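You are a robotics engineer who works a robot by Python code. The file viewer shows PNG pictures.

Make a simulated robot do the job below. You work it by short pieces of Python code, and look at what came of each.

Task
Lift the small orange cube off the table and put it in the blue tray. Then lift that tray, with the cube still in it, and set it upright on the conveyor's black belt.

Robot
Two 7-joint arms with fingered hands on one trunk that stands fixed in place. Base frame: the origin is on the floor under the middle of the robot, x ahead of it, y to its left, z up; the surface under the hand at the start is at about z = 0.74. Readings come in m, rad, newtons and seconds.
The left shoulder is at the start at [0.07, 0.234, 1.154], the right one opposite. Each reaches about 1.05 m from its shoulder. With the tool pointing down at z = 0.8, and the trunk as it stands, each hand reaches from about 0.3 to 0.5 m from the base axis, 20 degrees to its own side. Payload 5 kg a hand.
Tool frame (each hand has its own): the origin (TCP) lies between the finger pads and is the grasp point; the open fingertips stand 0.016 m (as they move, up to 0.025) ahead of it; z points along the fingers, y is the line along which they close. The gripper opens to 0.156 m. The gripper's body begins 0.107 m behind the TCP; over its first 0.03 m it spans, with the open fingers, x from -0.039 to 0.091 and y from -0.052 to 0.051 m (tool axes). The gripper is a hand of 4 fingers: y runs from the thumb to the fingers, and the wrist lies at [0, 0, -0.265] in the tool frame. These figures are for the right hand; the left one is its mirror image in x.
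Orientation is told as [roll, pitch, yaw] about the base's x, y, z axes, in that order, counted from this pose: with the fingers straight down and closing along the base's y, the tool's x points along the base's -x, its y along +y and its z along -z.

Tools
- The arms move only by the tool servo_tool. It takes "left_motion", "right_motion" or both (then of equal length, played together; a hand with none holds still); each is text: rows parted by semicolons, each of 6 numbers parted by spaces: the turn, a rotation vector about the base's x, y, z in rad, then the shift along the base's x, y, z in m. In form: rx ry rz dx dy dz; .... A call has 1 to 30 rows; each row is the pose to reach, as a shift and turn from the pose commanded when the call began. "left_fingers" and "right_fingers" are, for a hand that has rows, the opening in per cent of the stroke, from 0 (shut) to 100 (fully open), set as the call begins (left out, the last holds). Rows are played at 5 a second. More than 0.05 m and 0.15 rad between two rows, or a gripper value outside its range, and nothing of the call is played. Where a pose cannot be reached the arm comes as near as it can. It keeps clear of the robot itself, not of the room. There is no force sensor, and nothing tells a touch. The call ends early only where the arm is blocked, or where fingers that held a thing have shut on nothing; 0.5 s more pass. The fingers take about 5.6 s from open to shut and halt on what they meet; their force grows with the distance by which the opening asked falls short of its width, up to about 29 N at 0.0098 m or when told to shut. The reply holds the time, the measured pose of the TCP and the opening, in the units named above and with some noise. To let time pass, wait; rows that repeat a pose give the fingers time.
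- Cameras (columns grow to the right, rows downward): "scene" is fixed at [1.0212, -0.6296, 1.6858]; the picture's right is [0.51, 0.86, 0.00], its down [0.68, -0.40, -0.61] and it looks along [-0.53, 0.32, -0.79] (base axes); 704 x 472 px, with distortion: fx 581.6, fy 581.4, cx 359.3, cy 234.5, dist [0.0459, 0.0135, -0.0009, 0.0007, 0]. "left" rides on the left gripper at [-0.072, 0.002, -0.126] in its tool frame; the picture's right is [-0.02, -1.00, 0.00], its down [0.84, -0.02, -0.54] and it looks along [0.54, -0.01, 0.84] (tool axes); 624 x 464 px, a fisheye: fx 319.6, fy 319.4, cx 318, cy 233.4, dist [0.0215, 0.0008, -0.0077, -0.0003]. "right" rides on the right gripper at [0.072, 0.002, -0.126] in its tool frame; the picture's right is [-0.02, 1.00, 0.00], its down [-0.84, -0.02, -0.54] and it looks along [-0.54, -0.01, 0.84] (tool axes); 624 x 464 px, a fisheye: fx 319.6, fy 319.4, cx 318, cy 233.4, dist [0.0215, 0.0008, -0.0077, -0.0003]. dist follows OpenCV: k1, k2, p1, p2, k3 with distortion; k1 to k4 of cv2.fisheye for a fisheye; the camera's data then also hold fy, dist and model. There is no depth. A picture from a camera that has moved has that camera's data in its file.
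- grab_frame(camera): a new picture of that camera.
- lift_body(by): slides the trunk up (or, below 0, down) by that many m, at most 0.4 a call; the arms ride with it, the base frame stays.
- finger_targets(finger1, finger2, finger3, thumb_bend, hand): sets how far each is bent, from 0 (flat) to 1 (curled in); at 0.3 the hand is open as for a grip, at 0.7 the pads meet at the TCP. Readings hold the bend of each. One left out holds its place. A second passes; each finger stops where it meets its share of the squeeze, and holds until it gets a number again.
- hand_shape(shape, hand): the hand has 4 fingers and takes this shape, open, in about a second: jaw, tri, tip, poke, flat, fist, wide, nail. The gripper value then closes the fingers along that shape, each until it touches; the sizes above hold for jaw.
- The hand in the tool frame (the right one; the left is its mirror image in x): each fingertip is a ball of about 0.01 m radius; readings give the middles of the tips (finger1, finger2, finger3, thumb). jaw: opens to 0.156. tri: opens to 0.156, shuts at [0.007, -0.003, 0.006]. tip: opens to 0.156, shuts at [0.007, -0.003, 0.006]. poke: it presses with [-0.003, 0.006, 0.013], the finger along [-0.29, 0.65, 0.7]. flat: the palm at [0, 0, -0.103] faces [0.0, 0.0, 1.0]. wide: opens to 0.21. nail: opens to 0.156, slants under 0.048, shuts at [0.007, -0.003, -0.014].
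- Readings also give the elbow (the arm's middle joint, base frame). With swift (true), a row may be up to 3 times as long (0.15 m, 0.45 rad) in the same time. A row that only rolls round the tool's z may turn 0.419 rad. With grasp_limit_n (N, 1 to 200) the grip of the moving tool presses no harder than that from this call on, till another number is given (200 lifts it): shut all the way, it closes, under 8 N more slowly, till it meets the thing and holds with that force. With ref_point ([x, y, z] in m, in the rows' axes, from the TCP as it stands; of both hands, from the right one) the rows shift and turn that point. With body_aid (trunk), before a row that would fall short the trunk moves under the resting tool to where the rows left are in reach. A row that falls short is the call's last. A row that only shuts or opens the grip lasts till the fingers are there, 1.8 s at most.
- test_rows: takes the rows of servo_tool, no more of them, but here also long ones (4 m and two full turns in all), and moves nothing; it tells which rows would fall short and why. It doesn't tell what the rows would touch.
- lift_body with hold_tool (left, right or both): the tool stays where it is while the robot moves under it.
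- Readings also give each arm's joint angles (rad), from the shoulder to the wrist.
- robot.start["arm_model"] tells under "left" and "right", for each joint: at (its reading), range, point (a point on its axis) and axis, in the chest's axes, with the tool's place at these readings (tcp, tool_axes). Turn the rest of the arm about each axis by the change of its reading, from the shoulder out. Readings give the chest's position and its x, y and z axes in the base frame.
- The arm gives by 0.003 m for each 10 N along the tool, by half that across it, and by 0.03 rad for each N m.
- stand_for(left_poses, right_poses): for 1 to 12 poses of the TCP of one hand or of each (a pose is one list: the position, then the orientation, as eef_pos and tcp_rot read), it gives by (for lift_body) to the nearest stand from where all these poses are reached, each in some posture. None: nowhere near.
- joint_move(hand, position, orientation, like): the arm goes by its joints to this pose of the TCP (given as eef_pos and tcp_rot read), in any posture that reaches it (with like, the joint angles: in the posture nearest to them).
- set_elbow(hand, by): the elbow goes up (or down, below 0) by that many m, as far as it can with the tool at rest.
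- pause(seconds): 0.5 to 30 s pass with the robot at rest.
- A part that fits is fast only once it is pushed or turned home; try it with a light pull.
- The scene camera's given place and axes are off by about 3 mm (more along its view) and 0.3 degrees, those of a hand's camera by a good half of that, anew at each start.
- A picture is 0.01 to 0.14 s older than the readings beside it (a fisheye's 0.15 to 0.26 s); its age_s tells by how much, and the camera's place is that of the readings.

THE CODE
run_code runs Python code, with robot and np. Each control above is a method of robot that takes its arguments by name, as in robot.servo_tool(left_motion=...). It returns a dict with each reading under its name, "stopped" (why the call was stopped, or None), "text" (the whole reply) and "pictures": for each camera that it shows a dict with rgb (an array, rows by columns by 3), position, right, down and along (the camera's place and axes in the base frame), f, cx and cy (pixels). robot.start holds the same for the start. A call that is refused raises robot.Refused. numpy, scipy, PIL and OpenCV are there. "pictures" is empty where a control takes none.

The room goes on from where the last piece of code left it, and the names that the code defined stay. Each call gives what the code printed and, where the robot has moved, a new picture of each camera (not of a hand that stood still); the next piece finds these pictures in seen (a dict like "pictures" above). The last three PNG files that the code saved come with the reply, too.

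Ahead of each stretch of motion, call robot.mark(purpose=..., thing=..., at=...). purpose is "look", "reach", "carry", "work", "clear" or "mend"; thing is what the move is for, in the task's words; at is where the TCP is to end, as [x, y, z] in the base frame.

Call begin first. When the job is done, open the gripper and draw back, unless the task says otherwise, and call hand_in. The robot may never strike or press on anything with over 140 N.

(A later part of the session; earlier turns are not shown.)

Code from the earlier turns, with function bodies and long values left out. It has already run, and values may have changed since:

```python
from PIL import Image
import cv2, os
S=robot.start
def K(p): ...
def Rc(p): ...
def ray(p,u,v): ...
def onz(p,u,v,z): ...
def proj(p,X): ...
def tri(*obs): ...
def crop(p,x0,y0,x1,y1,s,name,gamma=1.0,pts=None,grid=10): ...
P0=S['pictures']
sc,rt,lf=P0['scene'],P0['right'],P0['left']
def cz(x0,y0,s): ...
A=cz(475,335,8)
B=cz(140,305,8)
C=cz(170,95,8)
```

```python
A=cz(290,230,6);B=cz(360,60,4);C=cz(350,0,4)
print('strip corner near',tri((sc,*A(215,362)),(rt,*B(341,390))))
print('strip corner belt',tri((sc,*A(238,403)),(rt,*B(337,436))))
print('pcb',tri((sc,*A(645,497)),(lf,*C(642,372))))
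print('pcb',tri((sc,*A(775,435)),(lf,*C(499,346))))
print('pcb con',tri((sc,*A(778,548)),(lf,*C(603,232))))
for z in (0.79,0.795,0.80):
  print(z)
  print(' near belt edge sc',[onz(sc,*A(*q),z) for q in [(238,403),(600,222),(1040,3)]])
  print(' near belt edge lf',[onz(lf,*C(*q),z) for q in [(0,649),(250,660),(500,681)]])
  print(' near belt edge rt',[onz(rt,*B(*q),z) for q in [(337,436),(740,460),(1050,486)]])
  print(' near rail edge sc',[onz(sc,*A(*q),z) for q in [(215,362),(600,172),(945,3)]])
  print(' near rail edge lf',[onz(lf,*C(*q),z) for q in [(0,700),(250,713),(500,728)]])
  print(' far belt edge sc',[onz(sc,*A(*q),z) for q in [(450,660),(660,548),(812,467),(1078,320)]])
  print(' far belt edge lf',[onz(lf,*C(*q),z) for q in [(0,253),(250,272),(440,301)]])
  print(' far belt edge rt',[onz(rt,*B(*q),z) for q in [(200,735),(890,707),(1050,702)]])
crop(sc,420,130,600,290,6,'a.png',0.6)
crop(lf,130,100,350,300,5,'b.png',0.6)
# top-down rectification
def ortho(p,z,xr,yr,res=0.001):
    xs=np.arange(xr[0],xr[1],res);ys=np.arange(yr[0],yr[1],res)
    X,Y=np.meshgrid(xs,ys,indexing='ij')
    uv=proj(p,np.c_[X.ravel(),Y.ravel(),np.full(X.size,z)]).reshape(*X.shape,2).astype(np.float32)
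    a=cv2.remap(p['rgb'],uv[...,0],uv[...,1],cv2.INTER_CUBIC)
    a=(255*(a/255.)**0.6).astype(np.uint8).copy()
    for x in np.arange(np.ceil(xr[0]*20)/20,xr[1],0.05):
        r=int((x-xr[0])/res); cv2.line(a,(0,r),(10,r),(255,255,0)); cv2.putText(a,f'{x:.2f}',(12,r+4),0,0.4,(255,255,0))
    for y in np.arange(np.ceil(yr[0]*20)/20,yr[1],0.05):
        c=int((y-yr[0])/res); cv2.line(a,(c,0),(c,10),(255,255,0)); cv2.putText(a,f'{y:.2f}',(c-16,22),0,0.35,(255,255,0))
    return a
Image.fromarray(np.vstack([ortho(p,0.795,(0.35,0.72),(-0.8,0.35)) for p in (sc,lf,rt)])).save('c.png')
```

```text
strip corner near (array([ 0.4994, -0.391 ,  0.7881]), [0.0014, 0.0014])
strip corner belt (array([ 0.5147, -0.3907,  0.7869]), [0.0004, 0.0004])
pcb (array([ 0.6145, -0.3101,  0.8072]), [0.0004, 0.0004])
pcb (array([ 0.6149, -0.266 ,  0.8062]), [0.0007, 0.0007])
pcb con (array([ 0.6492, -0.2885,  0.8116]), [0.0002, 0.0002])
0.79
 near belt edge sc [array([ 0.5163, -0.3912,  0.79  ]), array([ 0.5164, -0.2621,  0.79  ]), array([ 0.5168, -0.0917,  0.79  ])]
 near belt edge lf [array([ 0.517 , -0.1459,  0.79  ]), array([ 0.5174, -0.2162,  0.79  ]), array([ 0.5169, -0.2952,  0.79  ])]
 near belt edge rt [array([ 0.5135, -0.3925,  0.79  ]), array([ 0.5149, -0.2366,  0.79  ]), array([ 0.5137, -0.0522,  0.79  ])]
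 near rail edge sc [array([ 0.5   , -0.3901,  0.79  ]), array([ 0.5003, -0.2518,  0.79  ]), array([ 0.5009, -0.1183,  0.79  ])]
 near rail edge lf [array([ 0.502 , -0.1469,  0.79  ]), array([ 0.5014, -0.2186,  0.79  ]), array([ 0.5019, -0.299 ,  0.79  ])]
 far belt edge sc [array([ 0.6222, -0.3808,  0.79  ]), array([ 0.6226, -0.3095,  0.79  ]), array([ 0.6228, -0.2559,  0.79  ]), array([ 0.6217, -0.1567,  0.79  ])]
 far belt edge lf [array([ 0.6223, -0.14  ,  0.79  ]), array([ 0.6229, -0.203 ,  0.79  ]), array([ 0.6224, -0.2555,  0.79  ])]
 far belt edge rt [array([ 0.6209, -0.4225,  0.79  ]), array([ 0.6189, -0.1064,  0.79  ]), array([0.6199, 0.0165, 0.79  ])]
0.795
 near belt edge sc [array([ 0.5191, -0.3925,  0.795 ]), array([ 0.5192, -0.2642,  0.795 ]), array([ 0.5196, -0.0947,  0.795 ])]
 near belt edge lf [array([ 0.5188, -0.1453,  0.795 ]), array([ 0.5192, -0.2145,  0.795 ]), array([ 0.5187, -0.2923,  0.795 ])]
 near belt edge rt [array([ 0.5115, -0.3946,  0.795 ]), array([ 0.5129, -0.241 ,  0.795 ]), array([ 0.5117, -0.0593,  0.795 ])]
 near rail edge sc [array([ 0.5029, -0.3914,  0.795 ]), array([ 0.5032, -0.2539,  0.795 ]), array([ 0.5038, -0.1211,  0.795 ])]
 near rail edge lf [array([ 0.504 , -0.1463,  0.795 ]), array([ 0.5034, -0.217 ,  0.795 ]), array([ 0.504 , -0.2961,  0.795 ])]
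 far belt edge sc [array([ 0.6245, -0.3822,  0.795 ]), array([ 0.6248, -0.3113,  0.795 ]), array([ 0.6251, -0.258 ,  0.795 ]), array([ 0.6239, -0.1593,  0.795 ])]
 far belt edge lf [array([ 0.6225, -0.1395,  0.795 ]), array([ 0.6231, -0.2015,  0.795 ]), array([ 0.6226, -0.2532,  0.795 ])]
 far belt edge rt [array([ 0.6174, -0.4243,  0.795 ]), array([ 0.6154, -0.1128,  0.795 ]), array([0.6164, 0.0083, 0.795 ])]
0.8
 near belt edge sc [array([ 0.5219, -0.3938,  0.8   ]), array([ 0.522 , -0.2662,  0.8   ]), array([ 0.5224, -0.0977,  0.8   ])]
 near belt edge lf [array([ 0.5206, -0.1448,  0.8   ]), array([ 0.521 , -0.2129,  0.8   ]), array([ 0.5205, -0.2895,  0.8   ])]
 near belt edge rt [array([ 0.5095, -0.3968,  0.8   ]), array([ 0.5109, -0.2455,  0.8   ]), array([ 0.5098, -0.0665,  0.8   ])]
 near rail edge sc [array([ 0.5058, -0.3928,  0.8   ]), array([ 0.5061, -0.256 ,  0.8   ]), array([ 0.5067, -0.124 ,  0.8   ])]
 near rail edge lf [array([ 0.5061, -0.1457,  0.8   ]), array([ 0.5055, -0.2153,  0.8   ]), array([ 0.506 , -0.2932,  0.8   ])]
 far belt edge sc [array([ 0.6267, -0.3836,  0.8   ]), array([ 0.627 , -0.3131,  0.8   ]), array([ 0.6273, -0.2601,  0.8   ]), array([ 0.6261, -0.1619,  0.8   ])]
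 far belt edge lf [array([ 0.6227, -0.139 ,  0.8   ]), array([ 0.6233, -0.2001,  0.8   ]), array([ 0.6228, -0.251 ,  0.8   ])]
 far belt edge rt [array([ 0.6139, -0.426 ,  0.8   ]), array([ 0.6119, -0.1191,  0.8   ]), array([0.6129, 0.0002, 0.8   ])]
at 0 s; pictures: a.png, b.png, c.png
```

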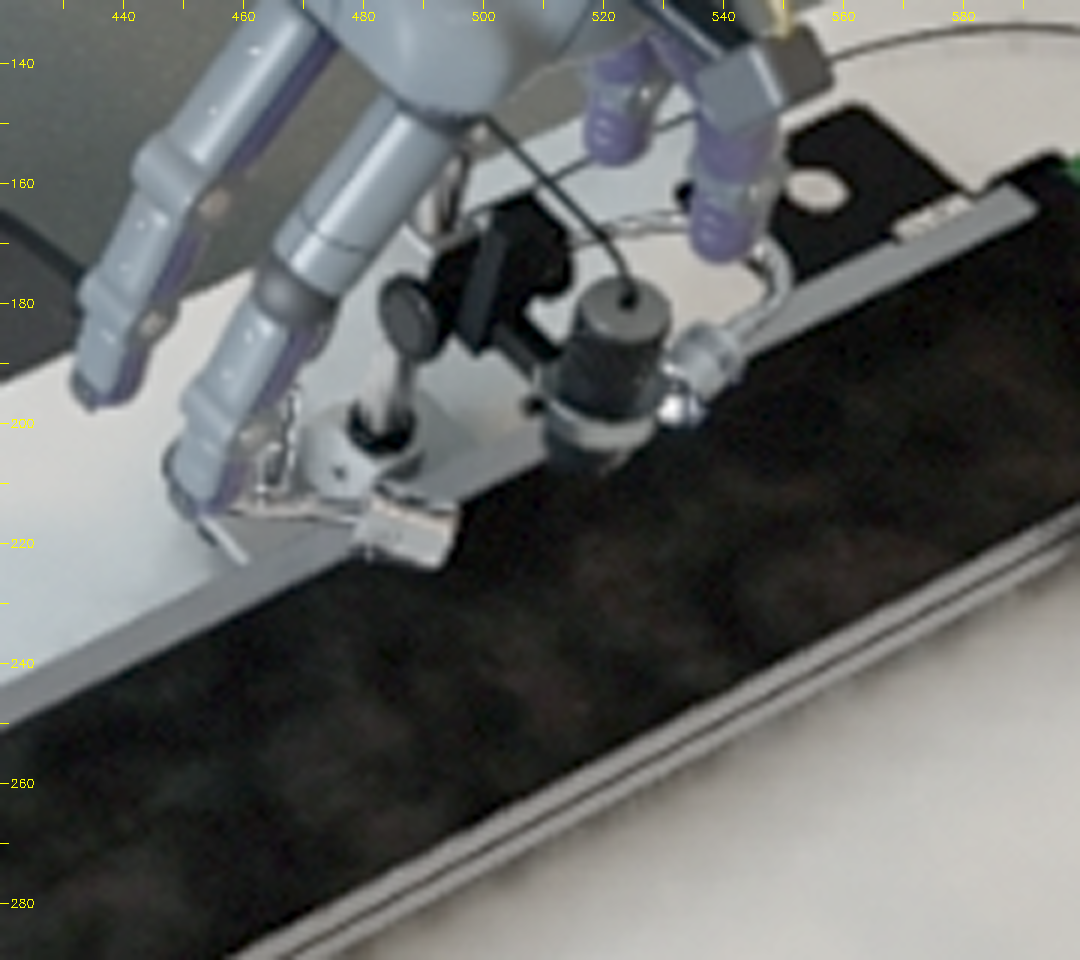

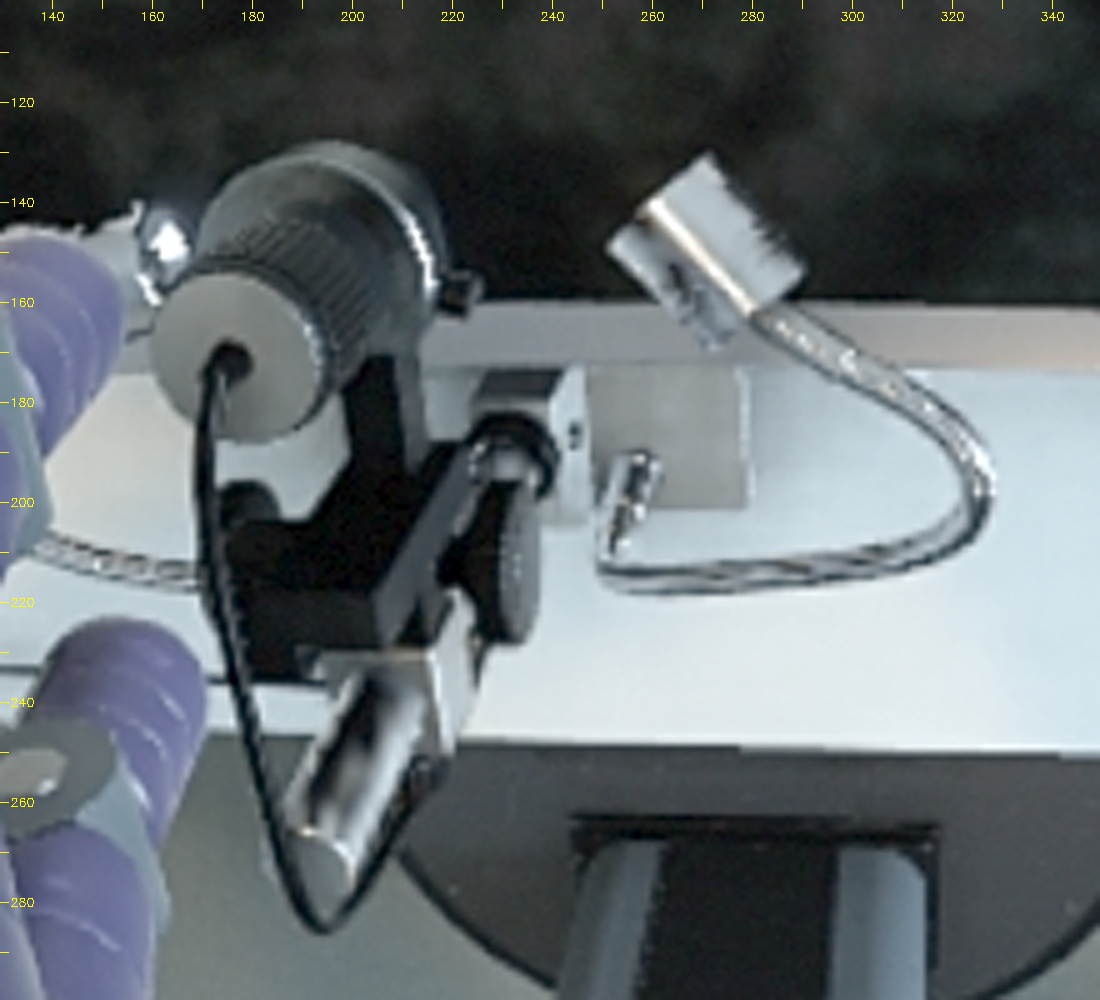

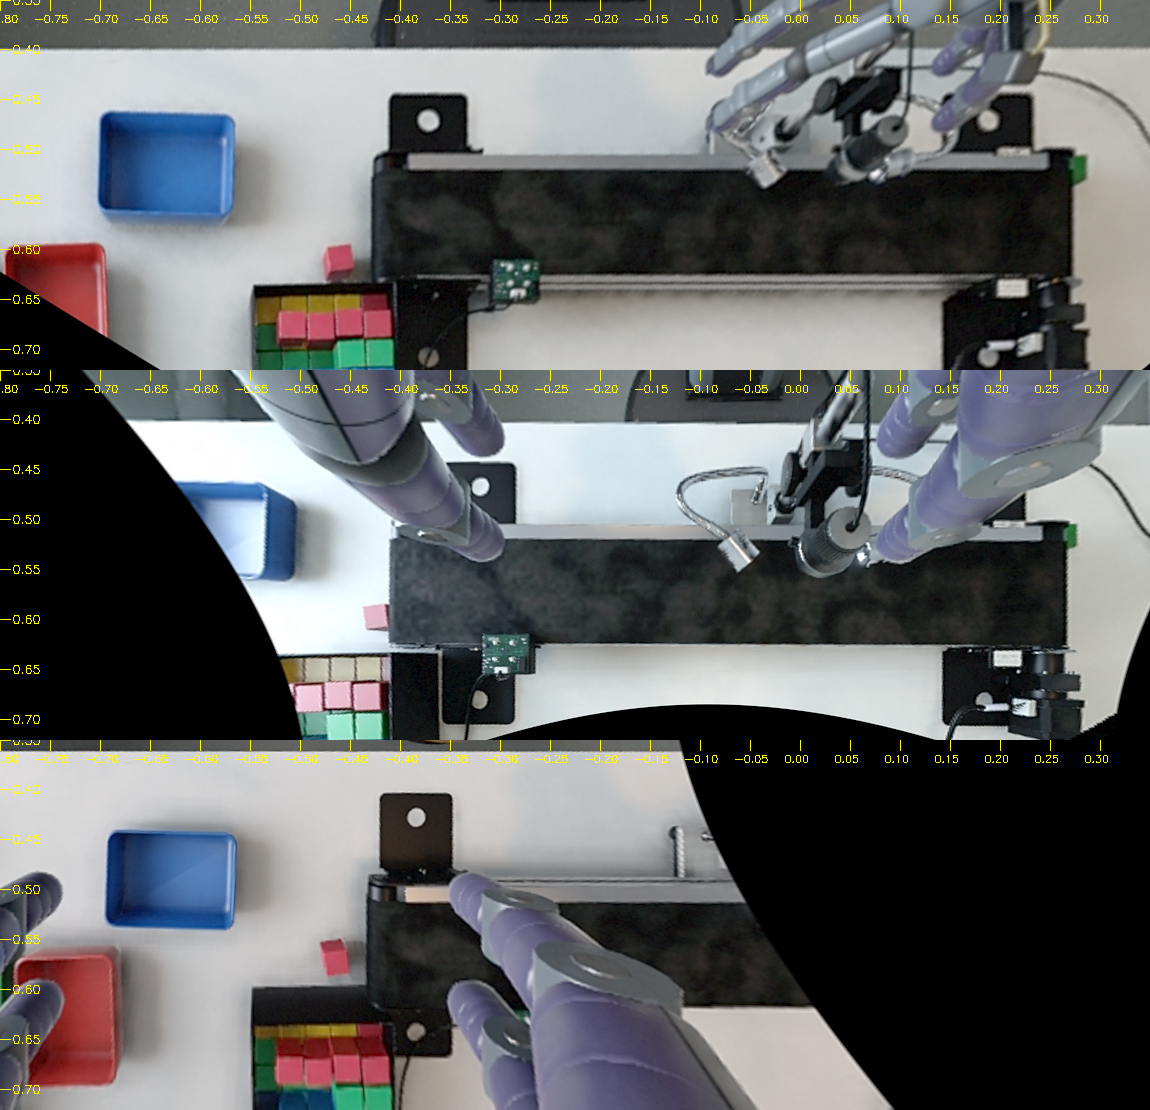

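```python
A=cz(420,130,6);C=cz(130,100,5)
print('mic top',tri((sc,*A(628,297)),(lf,*C(230,360))))
print('lamp',tri((sc,*A(408,530)),(lf,*C(707,250))))
print('lamp neck',tri((sc,*A(355,515)),(lf,*C(765,315))))
print('knob',tri((sc,*A(405,315)),(lf,*C(520,565))))
print('neck bend',tri((sc,*A(172,470)),(lf,*C(982,490))))
print('post top guess',[onz(lf,*C(320,865),z) for z in (0.9,0.92,0.94,0.96,0.98)])
print('post base',tri((sc,*A(382,425)),(lf,*C(510,455))))
print('cable',[tri((sc,*A(485,122)),(lf,*C(*q))) for q in [(205,500),(225,600),(250,720),(280,850)]])
# black box of cubes, red tray
print('blk box',tri((sc,280.5,392),(rt,315.5,253)),tri((sc,414,441),(rt,405,334)))
print('red tray',tri((sc,180,420.5),(rt,203,214.5)))
from scipy.spatial.transform import Rotation as Rot
R0=np.diag([-1.,1,-1])
def Rof(rpy): return Rot.from_euler('xyz',rpy)
def rowstr(rows): return '; '.join(' '.join(f'{v:.5f}' for v in r) for r in rows)
p0=np.array(S['right_eef_pos'])
for tilt in (0,3,5,8):
    Rg=Rot.from_euler('y',-np.radians(tilt))*Rot.from_euler('z',np.pi/2)
    rows=[np.r_[Rg.as_rotvec(),np.array(q)-p0] for q in [(0.82,-0.265,0.88),(0.836,-0.265,0.82),(0.836,-0.265,0.76)]]
    r=robot.test_rows(right_motion=rowstr(rows),left_motion=rowstr([[0,0,0,0,0.3,0.08]]*3))
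    print(tilt,r['text'])
    print(robot.stand_for(right_poses=[[0.836,-0.265,0.76,*Rg.as_euler('xyz')]])['text'])
```

```text
mic top (array([ 0.5653, -0.0217,  0.9405]), [0.0003, 0.0003])
lamp (array([ 0.5486, -0.0694,  0.8472]), [0.0007, 0.0007])
lamp neck (array([ 0.5359, -0.0796,  0.8473]), [0.0002, 0.0002])
knob (array([ 0.5026, -0.0402,  0.884 ]), [0.0016, 0.0016])
neck bend (array([ 0.499 , -0.1202,  0.8512]), [0.004, 0.004])
post top guess [array([0.4492, 0.0025, 0.9   ]), array([ 0.4664, -0.0078,  0.92  ]), array([ 0.4837, -0.0181,  0.94  ]), array([ 0.5009, -0.0283,  0.96  ]), array([ 0.5181, -0.0386,  0.98  ])]
post base (array([ 0.4838, -0.0165,  0.8003]), [0.0014, 0.0014])
cable [(array([ 0.5718, -0.0743,  1.0305]), [0.0231, 0.0231]), (array([ 0.527 , -0.0318,  0.9678]), [0.0186, 0.0186]), (array([ 0.4862, -0.0007,  0.923 ]), [0.0098, 0.0098]), (array([ 0.49  , -0.0144,  0.9447]), [0.0002, 0.0002])]
blk box (array([ 0.633 , -0.5469,  0.7905]), [0.0017, 0.0017]) (array([ 0.8077, -0.4034,  0.7939]), [0.0023, 0.0023])
red tray (array([ 0.5826, -0.7007,  0.7666]), [0.0004, 0.0004])
0 every row is in reach
left fingertips at the last pose, as now bent (base frame): [[0.585, 0.278, 1.065], [0.541, 0.278, 1.065], [0.541, 0.102, 1.065], [0.585, 0.102, 1.065]]
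right fingertips at the last pose, as now bent (base frame): [[0.749, -0.287, 0.755], [0.749, -0.243, 0.755], [0.923, -0.243, 0.755], [0.923, -0.287, 0.755]]
by: None
3 every row is in reach
left fingertips at the last pose, as now bent (base frame): [[0.585, 0.278, 1.065], [0.541, 0.278, 1.065], [0.541, 0.102, 1.065], [0.585, 0.102, 1.065]]
right fingertips at the last pose, as now bent (base frame): [[0.749, -0.287, 0.75], [0.749, -0.243, 0.75], [0.923, -0.243, 0.759], [0.923, -0.287, 0.759]]
by: None
5 every row is in reach
left fingertips at the last pose, as now bent (base frame): [[0.585, 0.278, 1.065], [0.541, 0.278, 1.065], [0.541, 0.102, 1.065], [0.585, 0.102, 1.065]]
right fingertips at the last pose, as now bent (base frame): [[0.75, -0.287, 0.747], [0.75, -0.243, 0.747], [0.923, -0.243, 0.762], [0.923, -0.287, 0.762]]
by: -0.1
8 every row is in reach
left fingertips at the last pose, as now bent (base frame): [[0.585, 0.278, 1.065], [0.541, 0.278, 1.065], [0.541, 0.102, 1.065], [0.585, 0.102, 1.065]]
right fingertips at the last pose, as now bent (base frame): [[0.751, -0.287, 0.743], [0.751, -0.243, 0.743], [0.923, -0.243, 0.767], [0.923, -0.287, 0.767]]
by: -0.1
at 0 s; pictures: scene
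```

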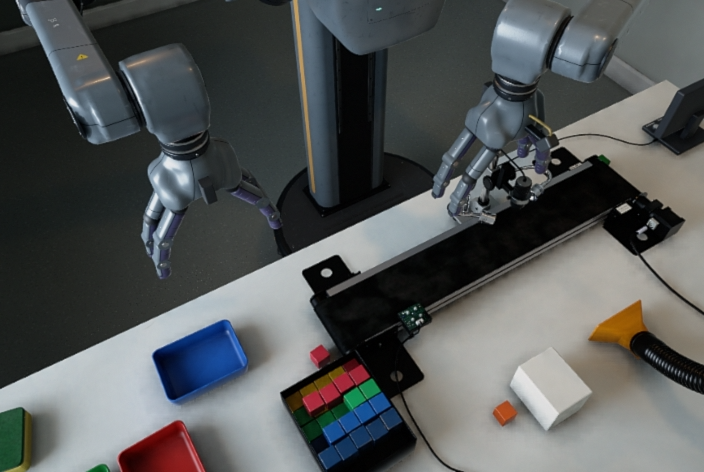

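```python
print('funnel',tri((sc,640,300),(rt,602,304)),tri((sc,640,300),(rt,589,289)),tri((sc,588,339),(rt,589,289)))
for z in (0.74,0.78,0.82,0.86,0.9): print(z,onz(sc,588,339,z),proj(rt,onz(sc,588,339,z)),onz(sc,640,300,z),proj(rt,onz(sc,640,300,z)))
print('device',[onz(rt,*q,0.74) for q in [(391,346),(365,363),(417,356)]],[onz(rt,*q,0.79) for q in [(393,362),(366,379),(420,371),(395,390)]])
crop(rt,440,250,624,410,6,'a.png',0.7,pts=proj(rt,[[0.8235,-0.2553,0.764],[0.848,-0.2553,0.764],[0.8235,-0.2553,0.739],[0.848,-0.2553,0.739]]))
f=robot.grab_frame(camera='scene'); print(f.keys(), f['text'])
```

```text
funnel (array([0.8044, 0.0798, 0.7907]), [0.0002, 0.0002]) (array([0.8031, 0.0954, 0.7446]), [0.0177, 0.0177]) (array([0.7864, 0.0043, 0.752 ]), [0.0325, 0.0325])
0.74 [ 0.8033 -0.0217  0.74  ] [[561.3824 293.4146]] [0.7923 0.1197 0.74  ] [[602.8277 283.5839]]
0.78 [ 0.8126 -0.0474  0.78  ] [[560.2495 310.6724]] [0.802 0.088 0.78 ] [[602.0932 299.5635]]
0.82 [ 0.8218 -0.0731  0.82  ] [[558.5524 329.3982]] [0.8117 0.0563 0.82  ] [[600.8396 316.9681]]
0.86 [ 0.831  -0.0988  0.86  ] [[556.1575 349.6615]] [0.8213 0.0246 0.86  ] [[598.9312 335.8984]]
0.9 [ 0.8402 -0.1245  0.9   ] [[552.9106 371.4985]] [ 0.831  -0.0071  0.9   ] [[596.2054 356.4356]]
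device [array([ 0.9138, -0.4022,  0.74  ]), array([ 0.9718, -0.4515,  0.74  ]), array([ 0.9588, -0.3373,  0.74  ])] [array([ 0.8988, -0.4084,  0.79  ]), array([ 0.9567, -0.4557,  0.79  ]), array([ 0.9416, -0.345 ,  0.79  ]), array([ 1.0141, -0.3863,  0.79  ])]
dict_keys(['stopped', 'text', 'taken', 'pictures']) taken
at 0 s; pictures: a.png
```

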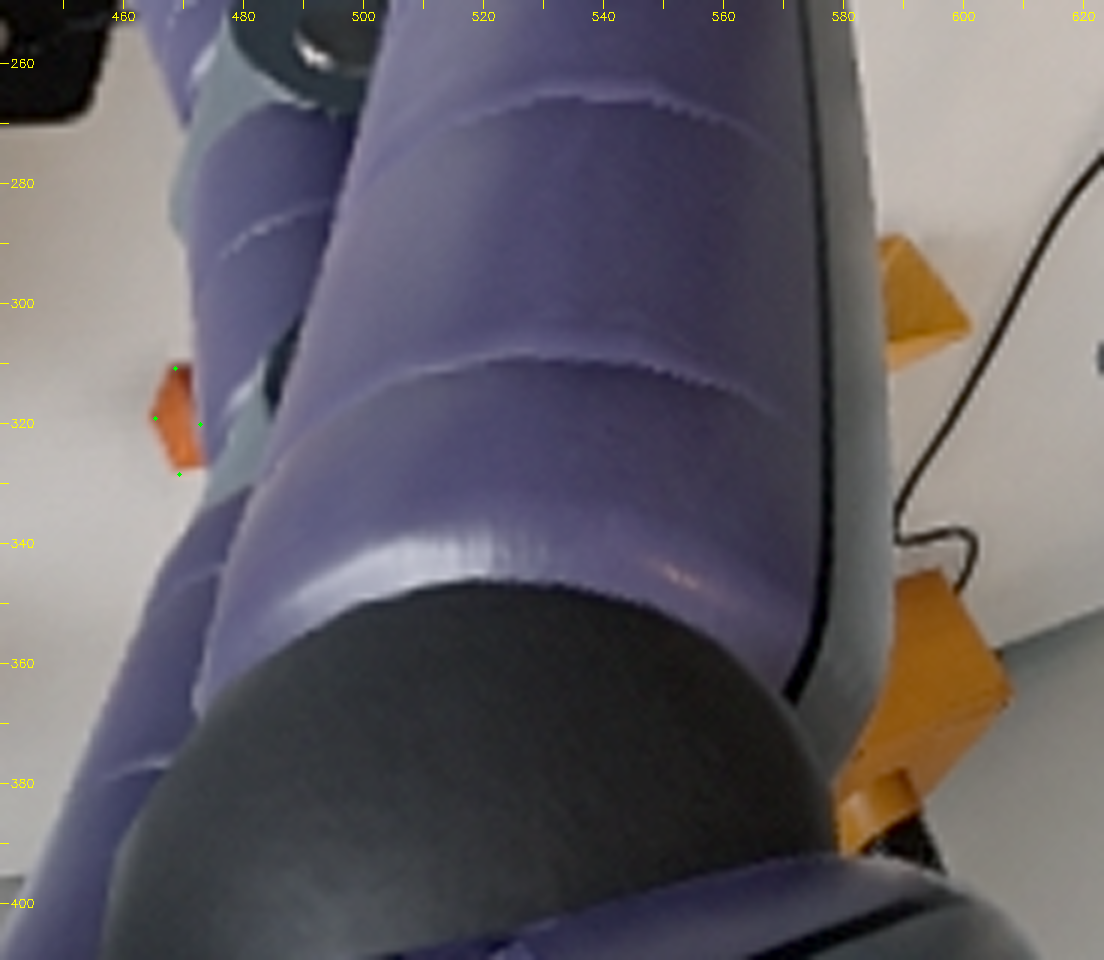

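```python
from scipy.spatial.transform import Slerp
from scipy.special import comb
cmd={'right':[np.array(S['right_eef_pos']),Rot.identity()],'left':[np.array(S['left_eef_pos']),Rot.identity()]}
def ease(n,a=0.25):
    t=np.linspace(0,1,2001); v=np.minimum(1,np.minimum(t,1-t)/a); v=np.sin(v*np.pi/2)+1e-6; s=np.cumsum(v); s=(s-s[0])/(s[-1]-s[0])
    return np.interp(np.arange(1,n+1)/n,t,s)
def plan(hand,ctrl,Rend,n,rspan=(0,1)):
    p,R=cmd[hand]; Pn=np.array([p]+[np.array(c,float) for c in ctrl]); k=len(Pn)-1
    t=np.linspace(0,1,1001); Bz=sum(comb(k,i)*((1-t)**(k-i)*t**i)[:,None]*Pn[i] for i in range(k+1))
    L=np.r_[0,np.cumsum(np.linalg.norm(np.diff(Bz,axis=0),axis=1))]+t*1e-9
    s=ease(n); pts=np.c_[[np.interp(s*L[-1],L,Bz[:,j]) for j in range(3)]].T
    rv=((Rend if Rend is not None else R)*R.inv()).as_rotvec()
    fr=np.clip((s-rspan[0])/(rspan[1]-rspan[0]),0,1)
    rows=np.c_[fr[:,None]*rv,pts-p]
    d=np.diff(np.vstack([np.zeros(6),rows]),axis=0)
    print(hand,'max step',np.linalg.norm(d[:,3:],axis=1).max().round(4),np.linalg.norm(d[:,:3],axis=1).max().round(4))
    return rows
def go(right=None,left=None,**kw):
    a=dict(kw)
    if right is not None: a['right_motion']=rowstr(right)
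    if left is not None: a['left_motion']=rowstr(left)
    r=robot.servo_tool(**a)
    for h,rows in (('right',right),('left',left)):
        if rows is None: continue
        if r['stopped'] is None: cmd[h]=[cmd[h][0]+rows[-1][3:],Rot.from_rotvec(rows[-1][:3])*cmd[h][1]]
        else: cmd[h]=[np.array(r[h+'_eef_pos']),Rof(r[h+'_tcp_rot'])]
    print('stopped:',r['stopped']); print(r['text']); return r
Rg=Rot.from_euler('y',-np.radians(3))*Rot.from_euler('z',np.pi/2)
pre=[0.835,-0.267,0.835]
rr=plan('right',[(0.66,-0.44,1.0),(0.83,-0.275,0.95),pre],Rg,24,rspan=(0,0.88))
lr=plan('left',[(0.563,-0.11,1.10),(0.563,-0.11,1.08),(0.56,0.18,1.08)],None,17)
lr=np.vstack([lr]+[lr[-1:]]*7)
print(lr[:8,3:])
t=robot.test_rows(right_motion=rowstr(rr),left_motion=rowstr(lr)); print(t['text'])
if t['text'].startswith('every row'):
    robot.mark(purpose='reach',thing='small orange cube',at=pre)
    r=go(rr,lr,right_fingers=34)
```

```text
right max step 0.0271 0.0909
left max step 0.0257 0.0
[[-0.      0.      0.0047]
 [-0.      0.0001  0.0182]
 [-0.      0.001   0.0385]
 [-0.0001  0.006   0.0625]
 [-0.0003  0.0235  0.0803]
 [-0.0006  0.0482  0.0869]
 [-0.0009  0.0737  0.089 ]
 [-0.0011  0.0994  0.0897]]
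every row is in reach
left fingertips at the last pose, as now bent (base frame): [[0.582, 0.269, 1.074], [0.538, 0.269, 1.074], [0.538, 0.093, 1.074], [0.582, 0.093, 1.074]]
right fingertips at the last pose, as now bent (base frame): [[0.748, -0.289, 0.825], [0.748, -0.245, 0.825], [0.922, -0.245, 0.834], [0.922, -0.289, 0.834]]
stopped: None
clock: 5.2
left_eef_pos: [0.5586, 0.1808, 1.0781]
left_tcp_rot: [0.001, 0.0, 0.0]
left_finger_gap: 0.156
left_shape: jaw
left_bend: [0.3, 0.3, 0.3, 0.3]
left_fingertips: [[-0.0217, 0.0884, 0.0062], [0.0216, 0.0878, 0.0063], [0.0217, -0.0878, 0.0059], [-0.0222, -0.0873, 0.0055]]
left_joint angles: [1.885, 0.923, -1.539, 1.676, -1.347, 1.829, -0.785]
left_elbow: [0.2958, 0.495, 1.2264]
right_eef_pos: [0.8339, -0.2669, 0.8352]
right_tcp_rot: [-0.052, 0.0, 1.571]
right_finger_gap: 0.0539
right_shape: jaw
right_bend: [0.57, 0.57, 0.57, 0.56]
right_fingertips: [[0.0218, 0.0361, 0.006], [-0.0224, 0.0355, 0.0061], [-0.0215, -0.0366, 0.0062], [0.0218, -0.0354, 0.0064]]
right_joint angles: [1.351, 0.379, -1.019, 0.529, -2.082, 1.567, 0.079]
right_elbow: [0.4009, -0.3393, 1.0964]
left joints allow a turn about the tool's z of: [2.094, -3.84]
right joints allow a turn about the tool's z of: [2.967, -2.967]
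trunk travel left (down, up): [-0.54, 0.4]
chest position: [0.0003, 0.0001, 1.1535]
chest axes: [[1.0, 0.0, -0.0002], [0.0, 1.0, -0.0001], [0.0002, 0.0001, 1.0]]
at 5 s; pictures: scene, right, left
```

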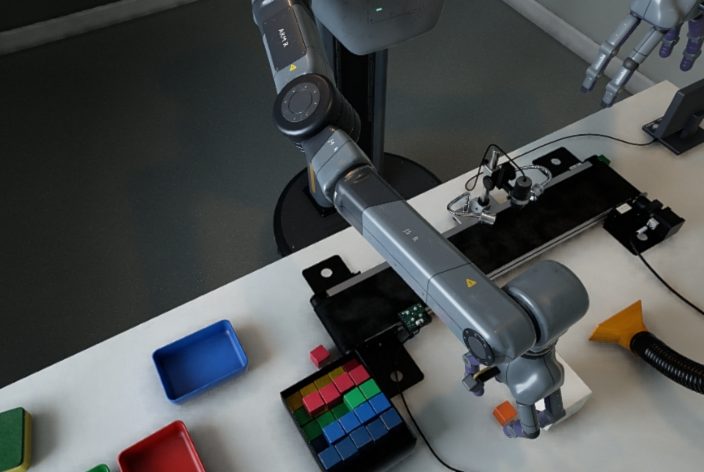

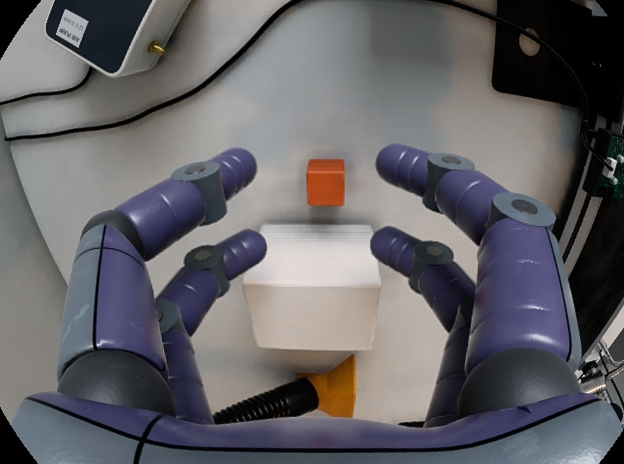

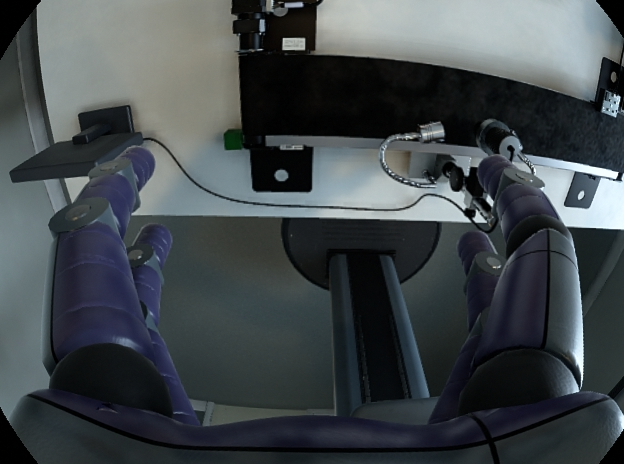

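```python
s1=dict(seen); r1=robot.grab_frame(camera='right')['pictures']['right']
Rt=Rof(r['right_tcp_rot']).as_matrix()@R0
tips=np.array(r['right_eef_pos'])+np.array(r['right_fingertips'])@Rt.T
print(tips)
crop(r1,220,130,420,300,6,'a.png',0.8,pts=proj(r1,tips))
Image.fromarray(np.vstack([np.clip(ortho(p,0.787,(0.42,0.68),(-0.5,0.35)).astype(int)*2,0,255).astype(np.uint8) for p in (sc,s1['scene'])])).save('b.png')
crop(s1['scene'],420,130,600,290,6,'c.png',0.6)
```

```text
[[ 0.7982 -0.2887  0.8273]
 [ 0.7988 -0.2445  0.8273]
 [ 0.8708 -0.2454  0.8309]
 [ 0.8696 -0.2887  0.8306]]
at 5 s; pictures: a.png, b.png, c.png
```

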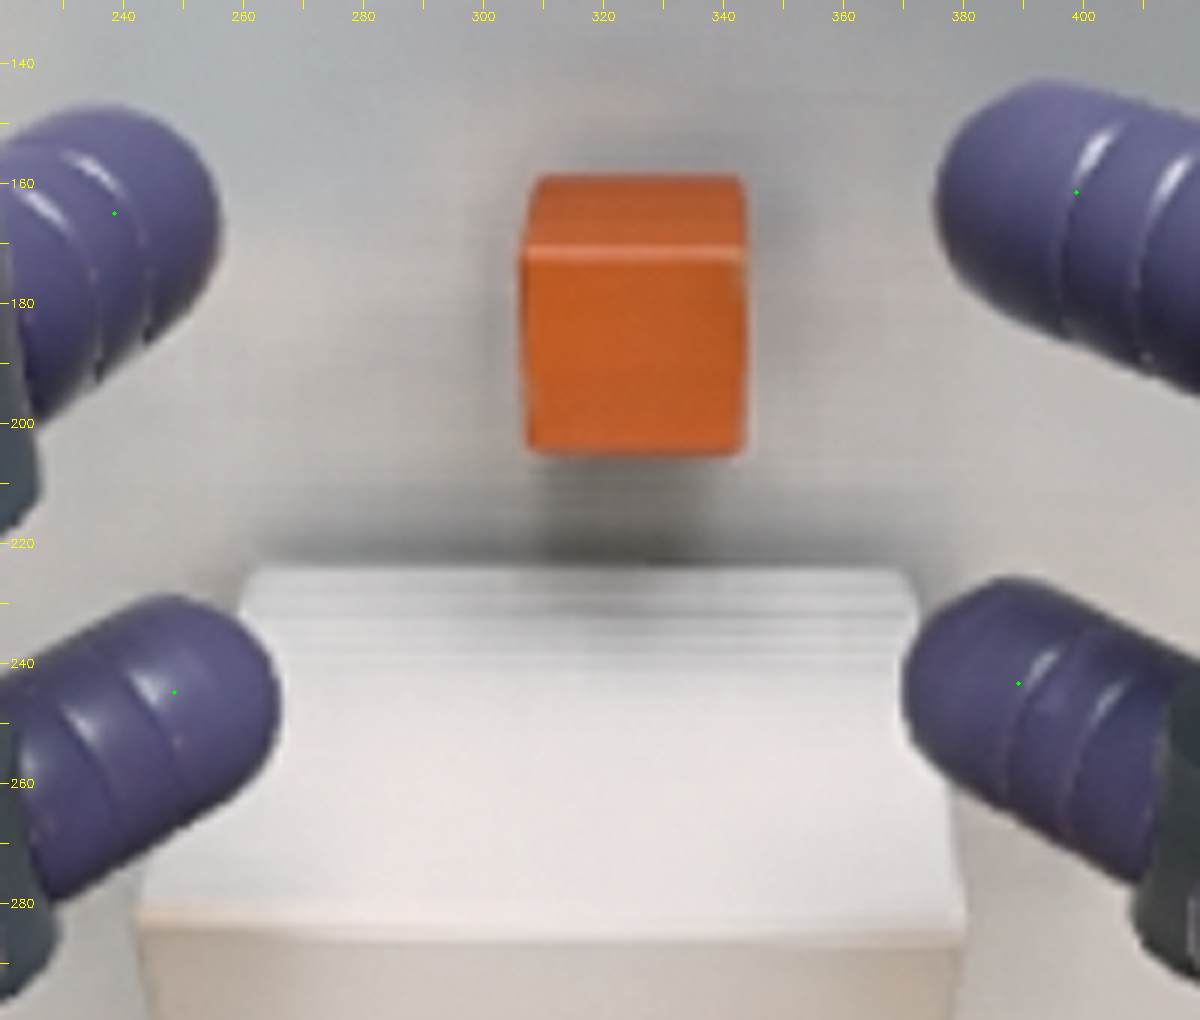

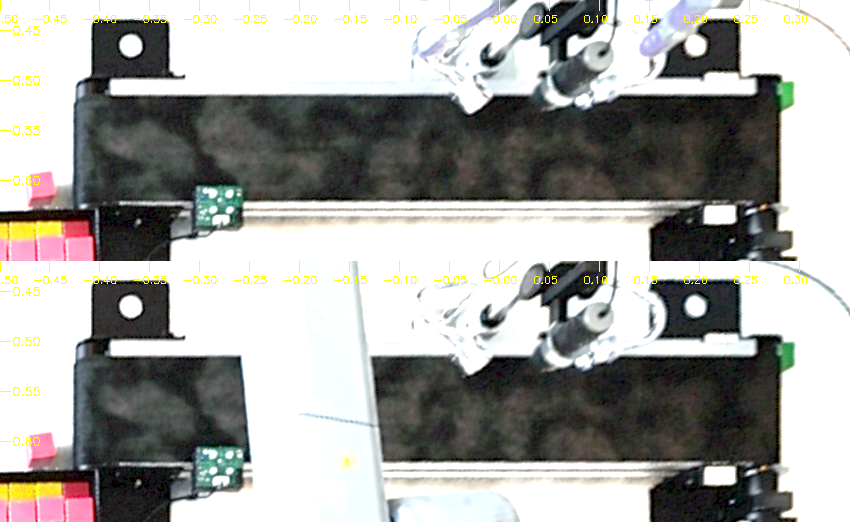

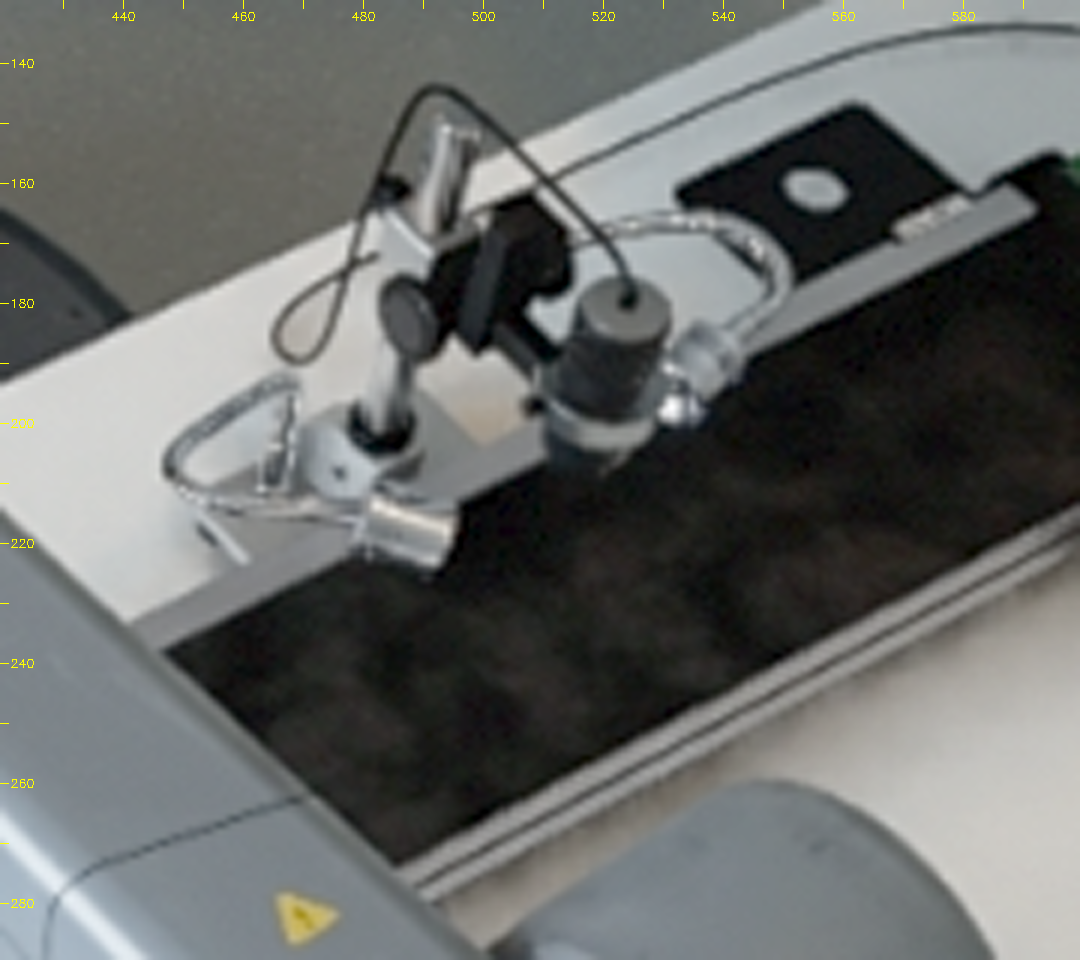

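```python
A=cz(475,335,8);B=cz(220,130,6)
for a,b in [((165,583),(748,252)),((257,520),(745,457)),((343,625),(526,454)),((243,688),(520,251)),((140,627),(743,176)),((220,732),(535,175))]:
    print(tri((sc,*A(*a)),(r1,*B(*b))), onz(r1,*B(*b),0.765 if b[1]>200 else 0.74))
print('box',tri((sc,*A(355,248)),(r1,*B(965,935))),tri((sc,*A(672,630)),(r1,*B(136,915))),onz(r1,*B(600,568),0.74))
```

```text
(array([ 0.8206, -0.2513,  0.7513]), [0.0017, 0.0017]) [ 0.8209 -0.2586  0.765 ]
(array([ 0.8204, -0.2259,  0.7527]), [0.0007, 0.0007]) [ 0.821  -0.2331  0.765 ]
(array([ 0.847 , -0.2271,  0.7557]), [0.0012, 0.0012]) [ 0.8463 -0.2334  0.765 ]
(array([ 0.8468, -0.2541,  0.7576]), [0.0015, 0.0015]) [ 0.8459 -0.2587  0.765 ]
(array([ 0.8212, -0.2545,  0.7334]), [0.0017, 0.0017]) [ 0.821  -0.2585  0.74  ]
(array([ 0.847 , -0.2551,  0.7351]), [0.0018, 0.0018]) [ 0.8463 -0.2587  0.74  ]
box (array([ 0.7957, -0.1913,  0.8003]), [0.0001, 0.0001]) (array([ 0.8888, -0.1946,  0.8045]), [0.0011, 0.0011]) [ 0.8396 -0.2028  0.74  ]
at 5 s; pictures: none, as the robot has not moved
```

```python
g=cmd['right'][0]+np.array([-0.001,0,-0.074])
rr=plan('right',[g],None,8)
t=robot.test_rows(right_motion=rowstr(rr)); print(t['text'])
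def tipsW(r):
    Rt=Rof(r['right_tcp_rot']).as_matrix()@R0
    return np.array(r['right_eef_pos'])+np.array(r['right_fingertips'])@Rt.T
if t['text'].startswith('every row'):
    robot.mark(purpose='reach',thing='small orange cube',at=g.tolist())
    r=go(rr); print(tipsW(r))
    r2=robot.grab_frame(camera='right')['pictures']['right']
    crop(r2,220,130,420,300,6,'a.png',0.8,pts=proj(r2,tipsW(r)))
```

```text
right max step 0.0113 0.0
every row is in reach
right fingertips at the last pose, as now bent (base frame): [[0.798, -0.289, 0.754], [0.798, -0.245, 0.754], [0.87, -0.245, 0.758], [0.87, -0.289, 0.758]]
stopped: None
clock: 7.1
left_eef_pos: [0.5586, 0.1808, 1.0782]
left_tcp_rot: [0.001, 0.0, 0.0]
left_finger_gap: 0.156
left_shape: jaw
left_bend: [0.3, 0.3, 0.3, 0.3]
left_fingertips: [[-0.0217, 0.0884, 0.0062], [0.0216, 0.0878, 0.0063], [0.0217, -0.0878, 0.0059], [-0.0222, -0.0873, 0.0055]]
left_joint angles: [1.885, 0.923, -1.539, 1.676, -1.347, 1.829, -0.785]
left_elbow: [0.2958, 0.495, 1.2264]
right_eef_pos: [0.8318, -0.2673, 0.7612]
right_tcp_rot: [-0.051, 0.002, 1.571]
right_finger_gap: 0.0539
right_shape: jaw
right_bend: [0.57, 0.57, 0.57, 0.56]
right_fingertips: [[0.0218, 0.0361, 0.006], [-0.0224, 0.0355, 0.0061], [-0.0215, -0.0366, 0.0062], [0.0218, -0.0354, 0.0064]]
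right_joint angles: [1.278, 0.342, -1.031, 0.447, -2.082, 1.45, 0.047]
right_elbow: [0.4012, -0.3246, 1.0717]
right joints allow a turn about the tool's z of: [2.967, -2.967]
trunk travel left (down, up): [-0.54, 0.4]
chest position: [0.0002, 0.0, 1.1535]
chest axes: [[1.0, 0.0, -0.0002], [0.0, 1.0, 0.0], [0.0002, 0.0, 1.0]]
[[ 0.7961 -0.2891  0.7534]
 [ 0.7967 -0.2449  0.7533]
 [ 0.8687 -0.2458  0.7568]
 [ 0.8675 -0.2891  0.7567]]
at 7 s; pictures: scene, right, a.png
```

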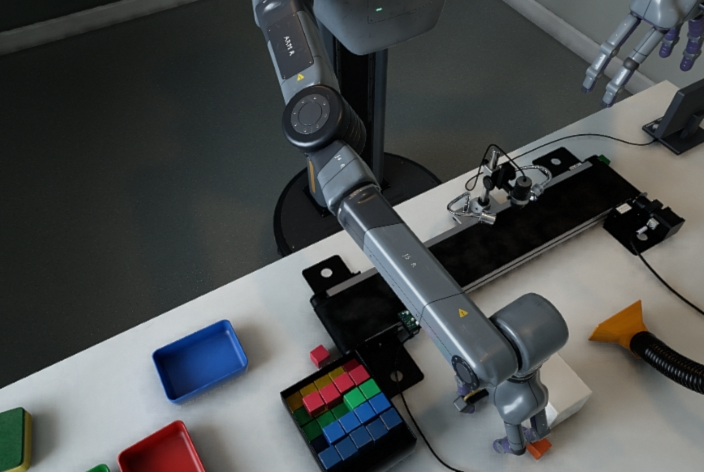

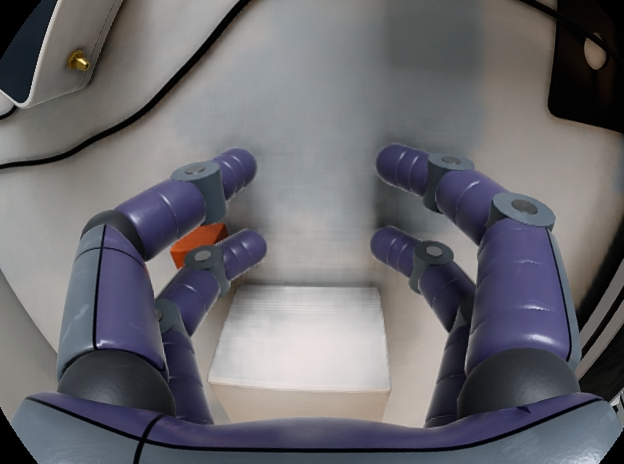

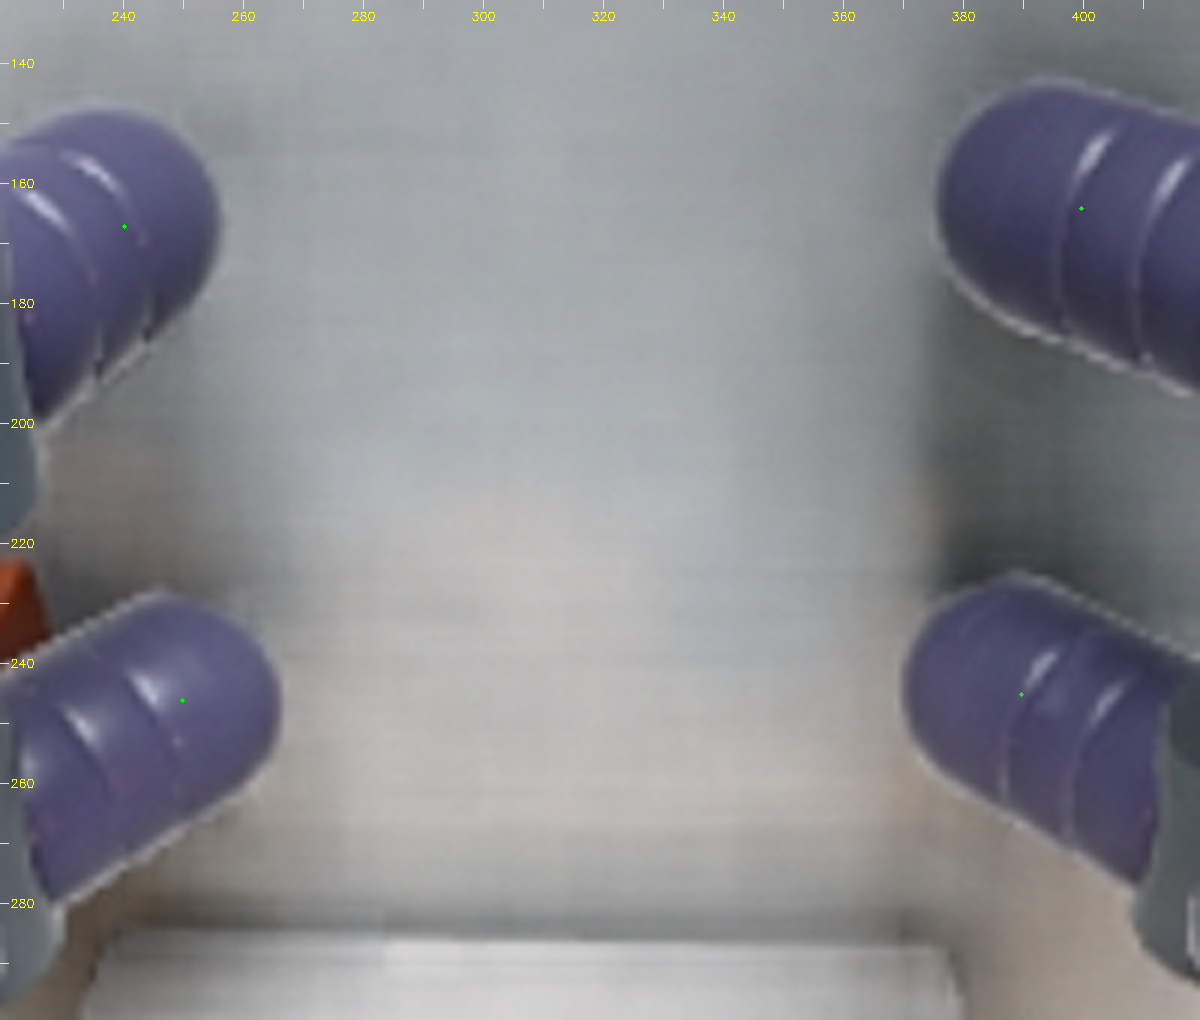

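```python
s2=robot.grab_frame(camera='scene')['pictures']['scene']; r2=robot.grab_frame(camera='right')['pictures']['right']
crop(s2,480,360,610,472,8,'a.png',0.8)
crop(r2,120,190,280,320,7,'b.png',0.7)
crop(r2,0,0,624,464,2,'c.png',0.8,grid=50)
```

```text
at 7 s; pictures: a.png, b.png, c.png
```

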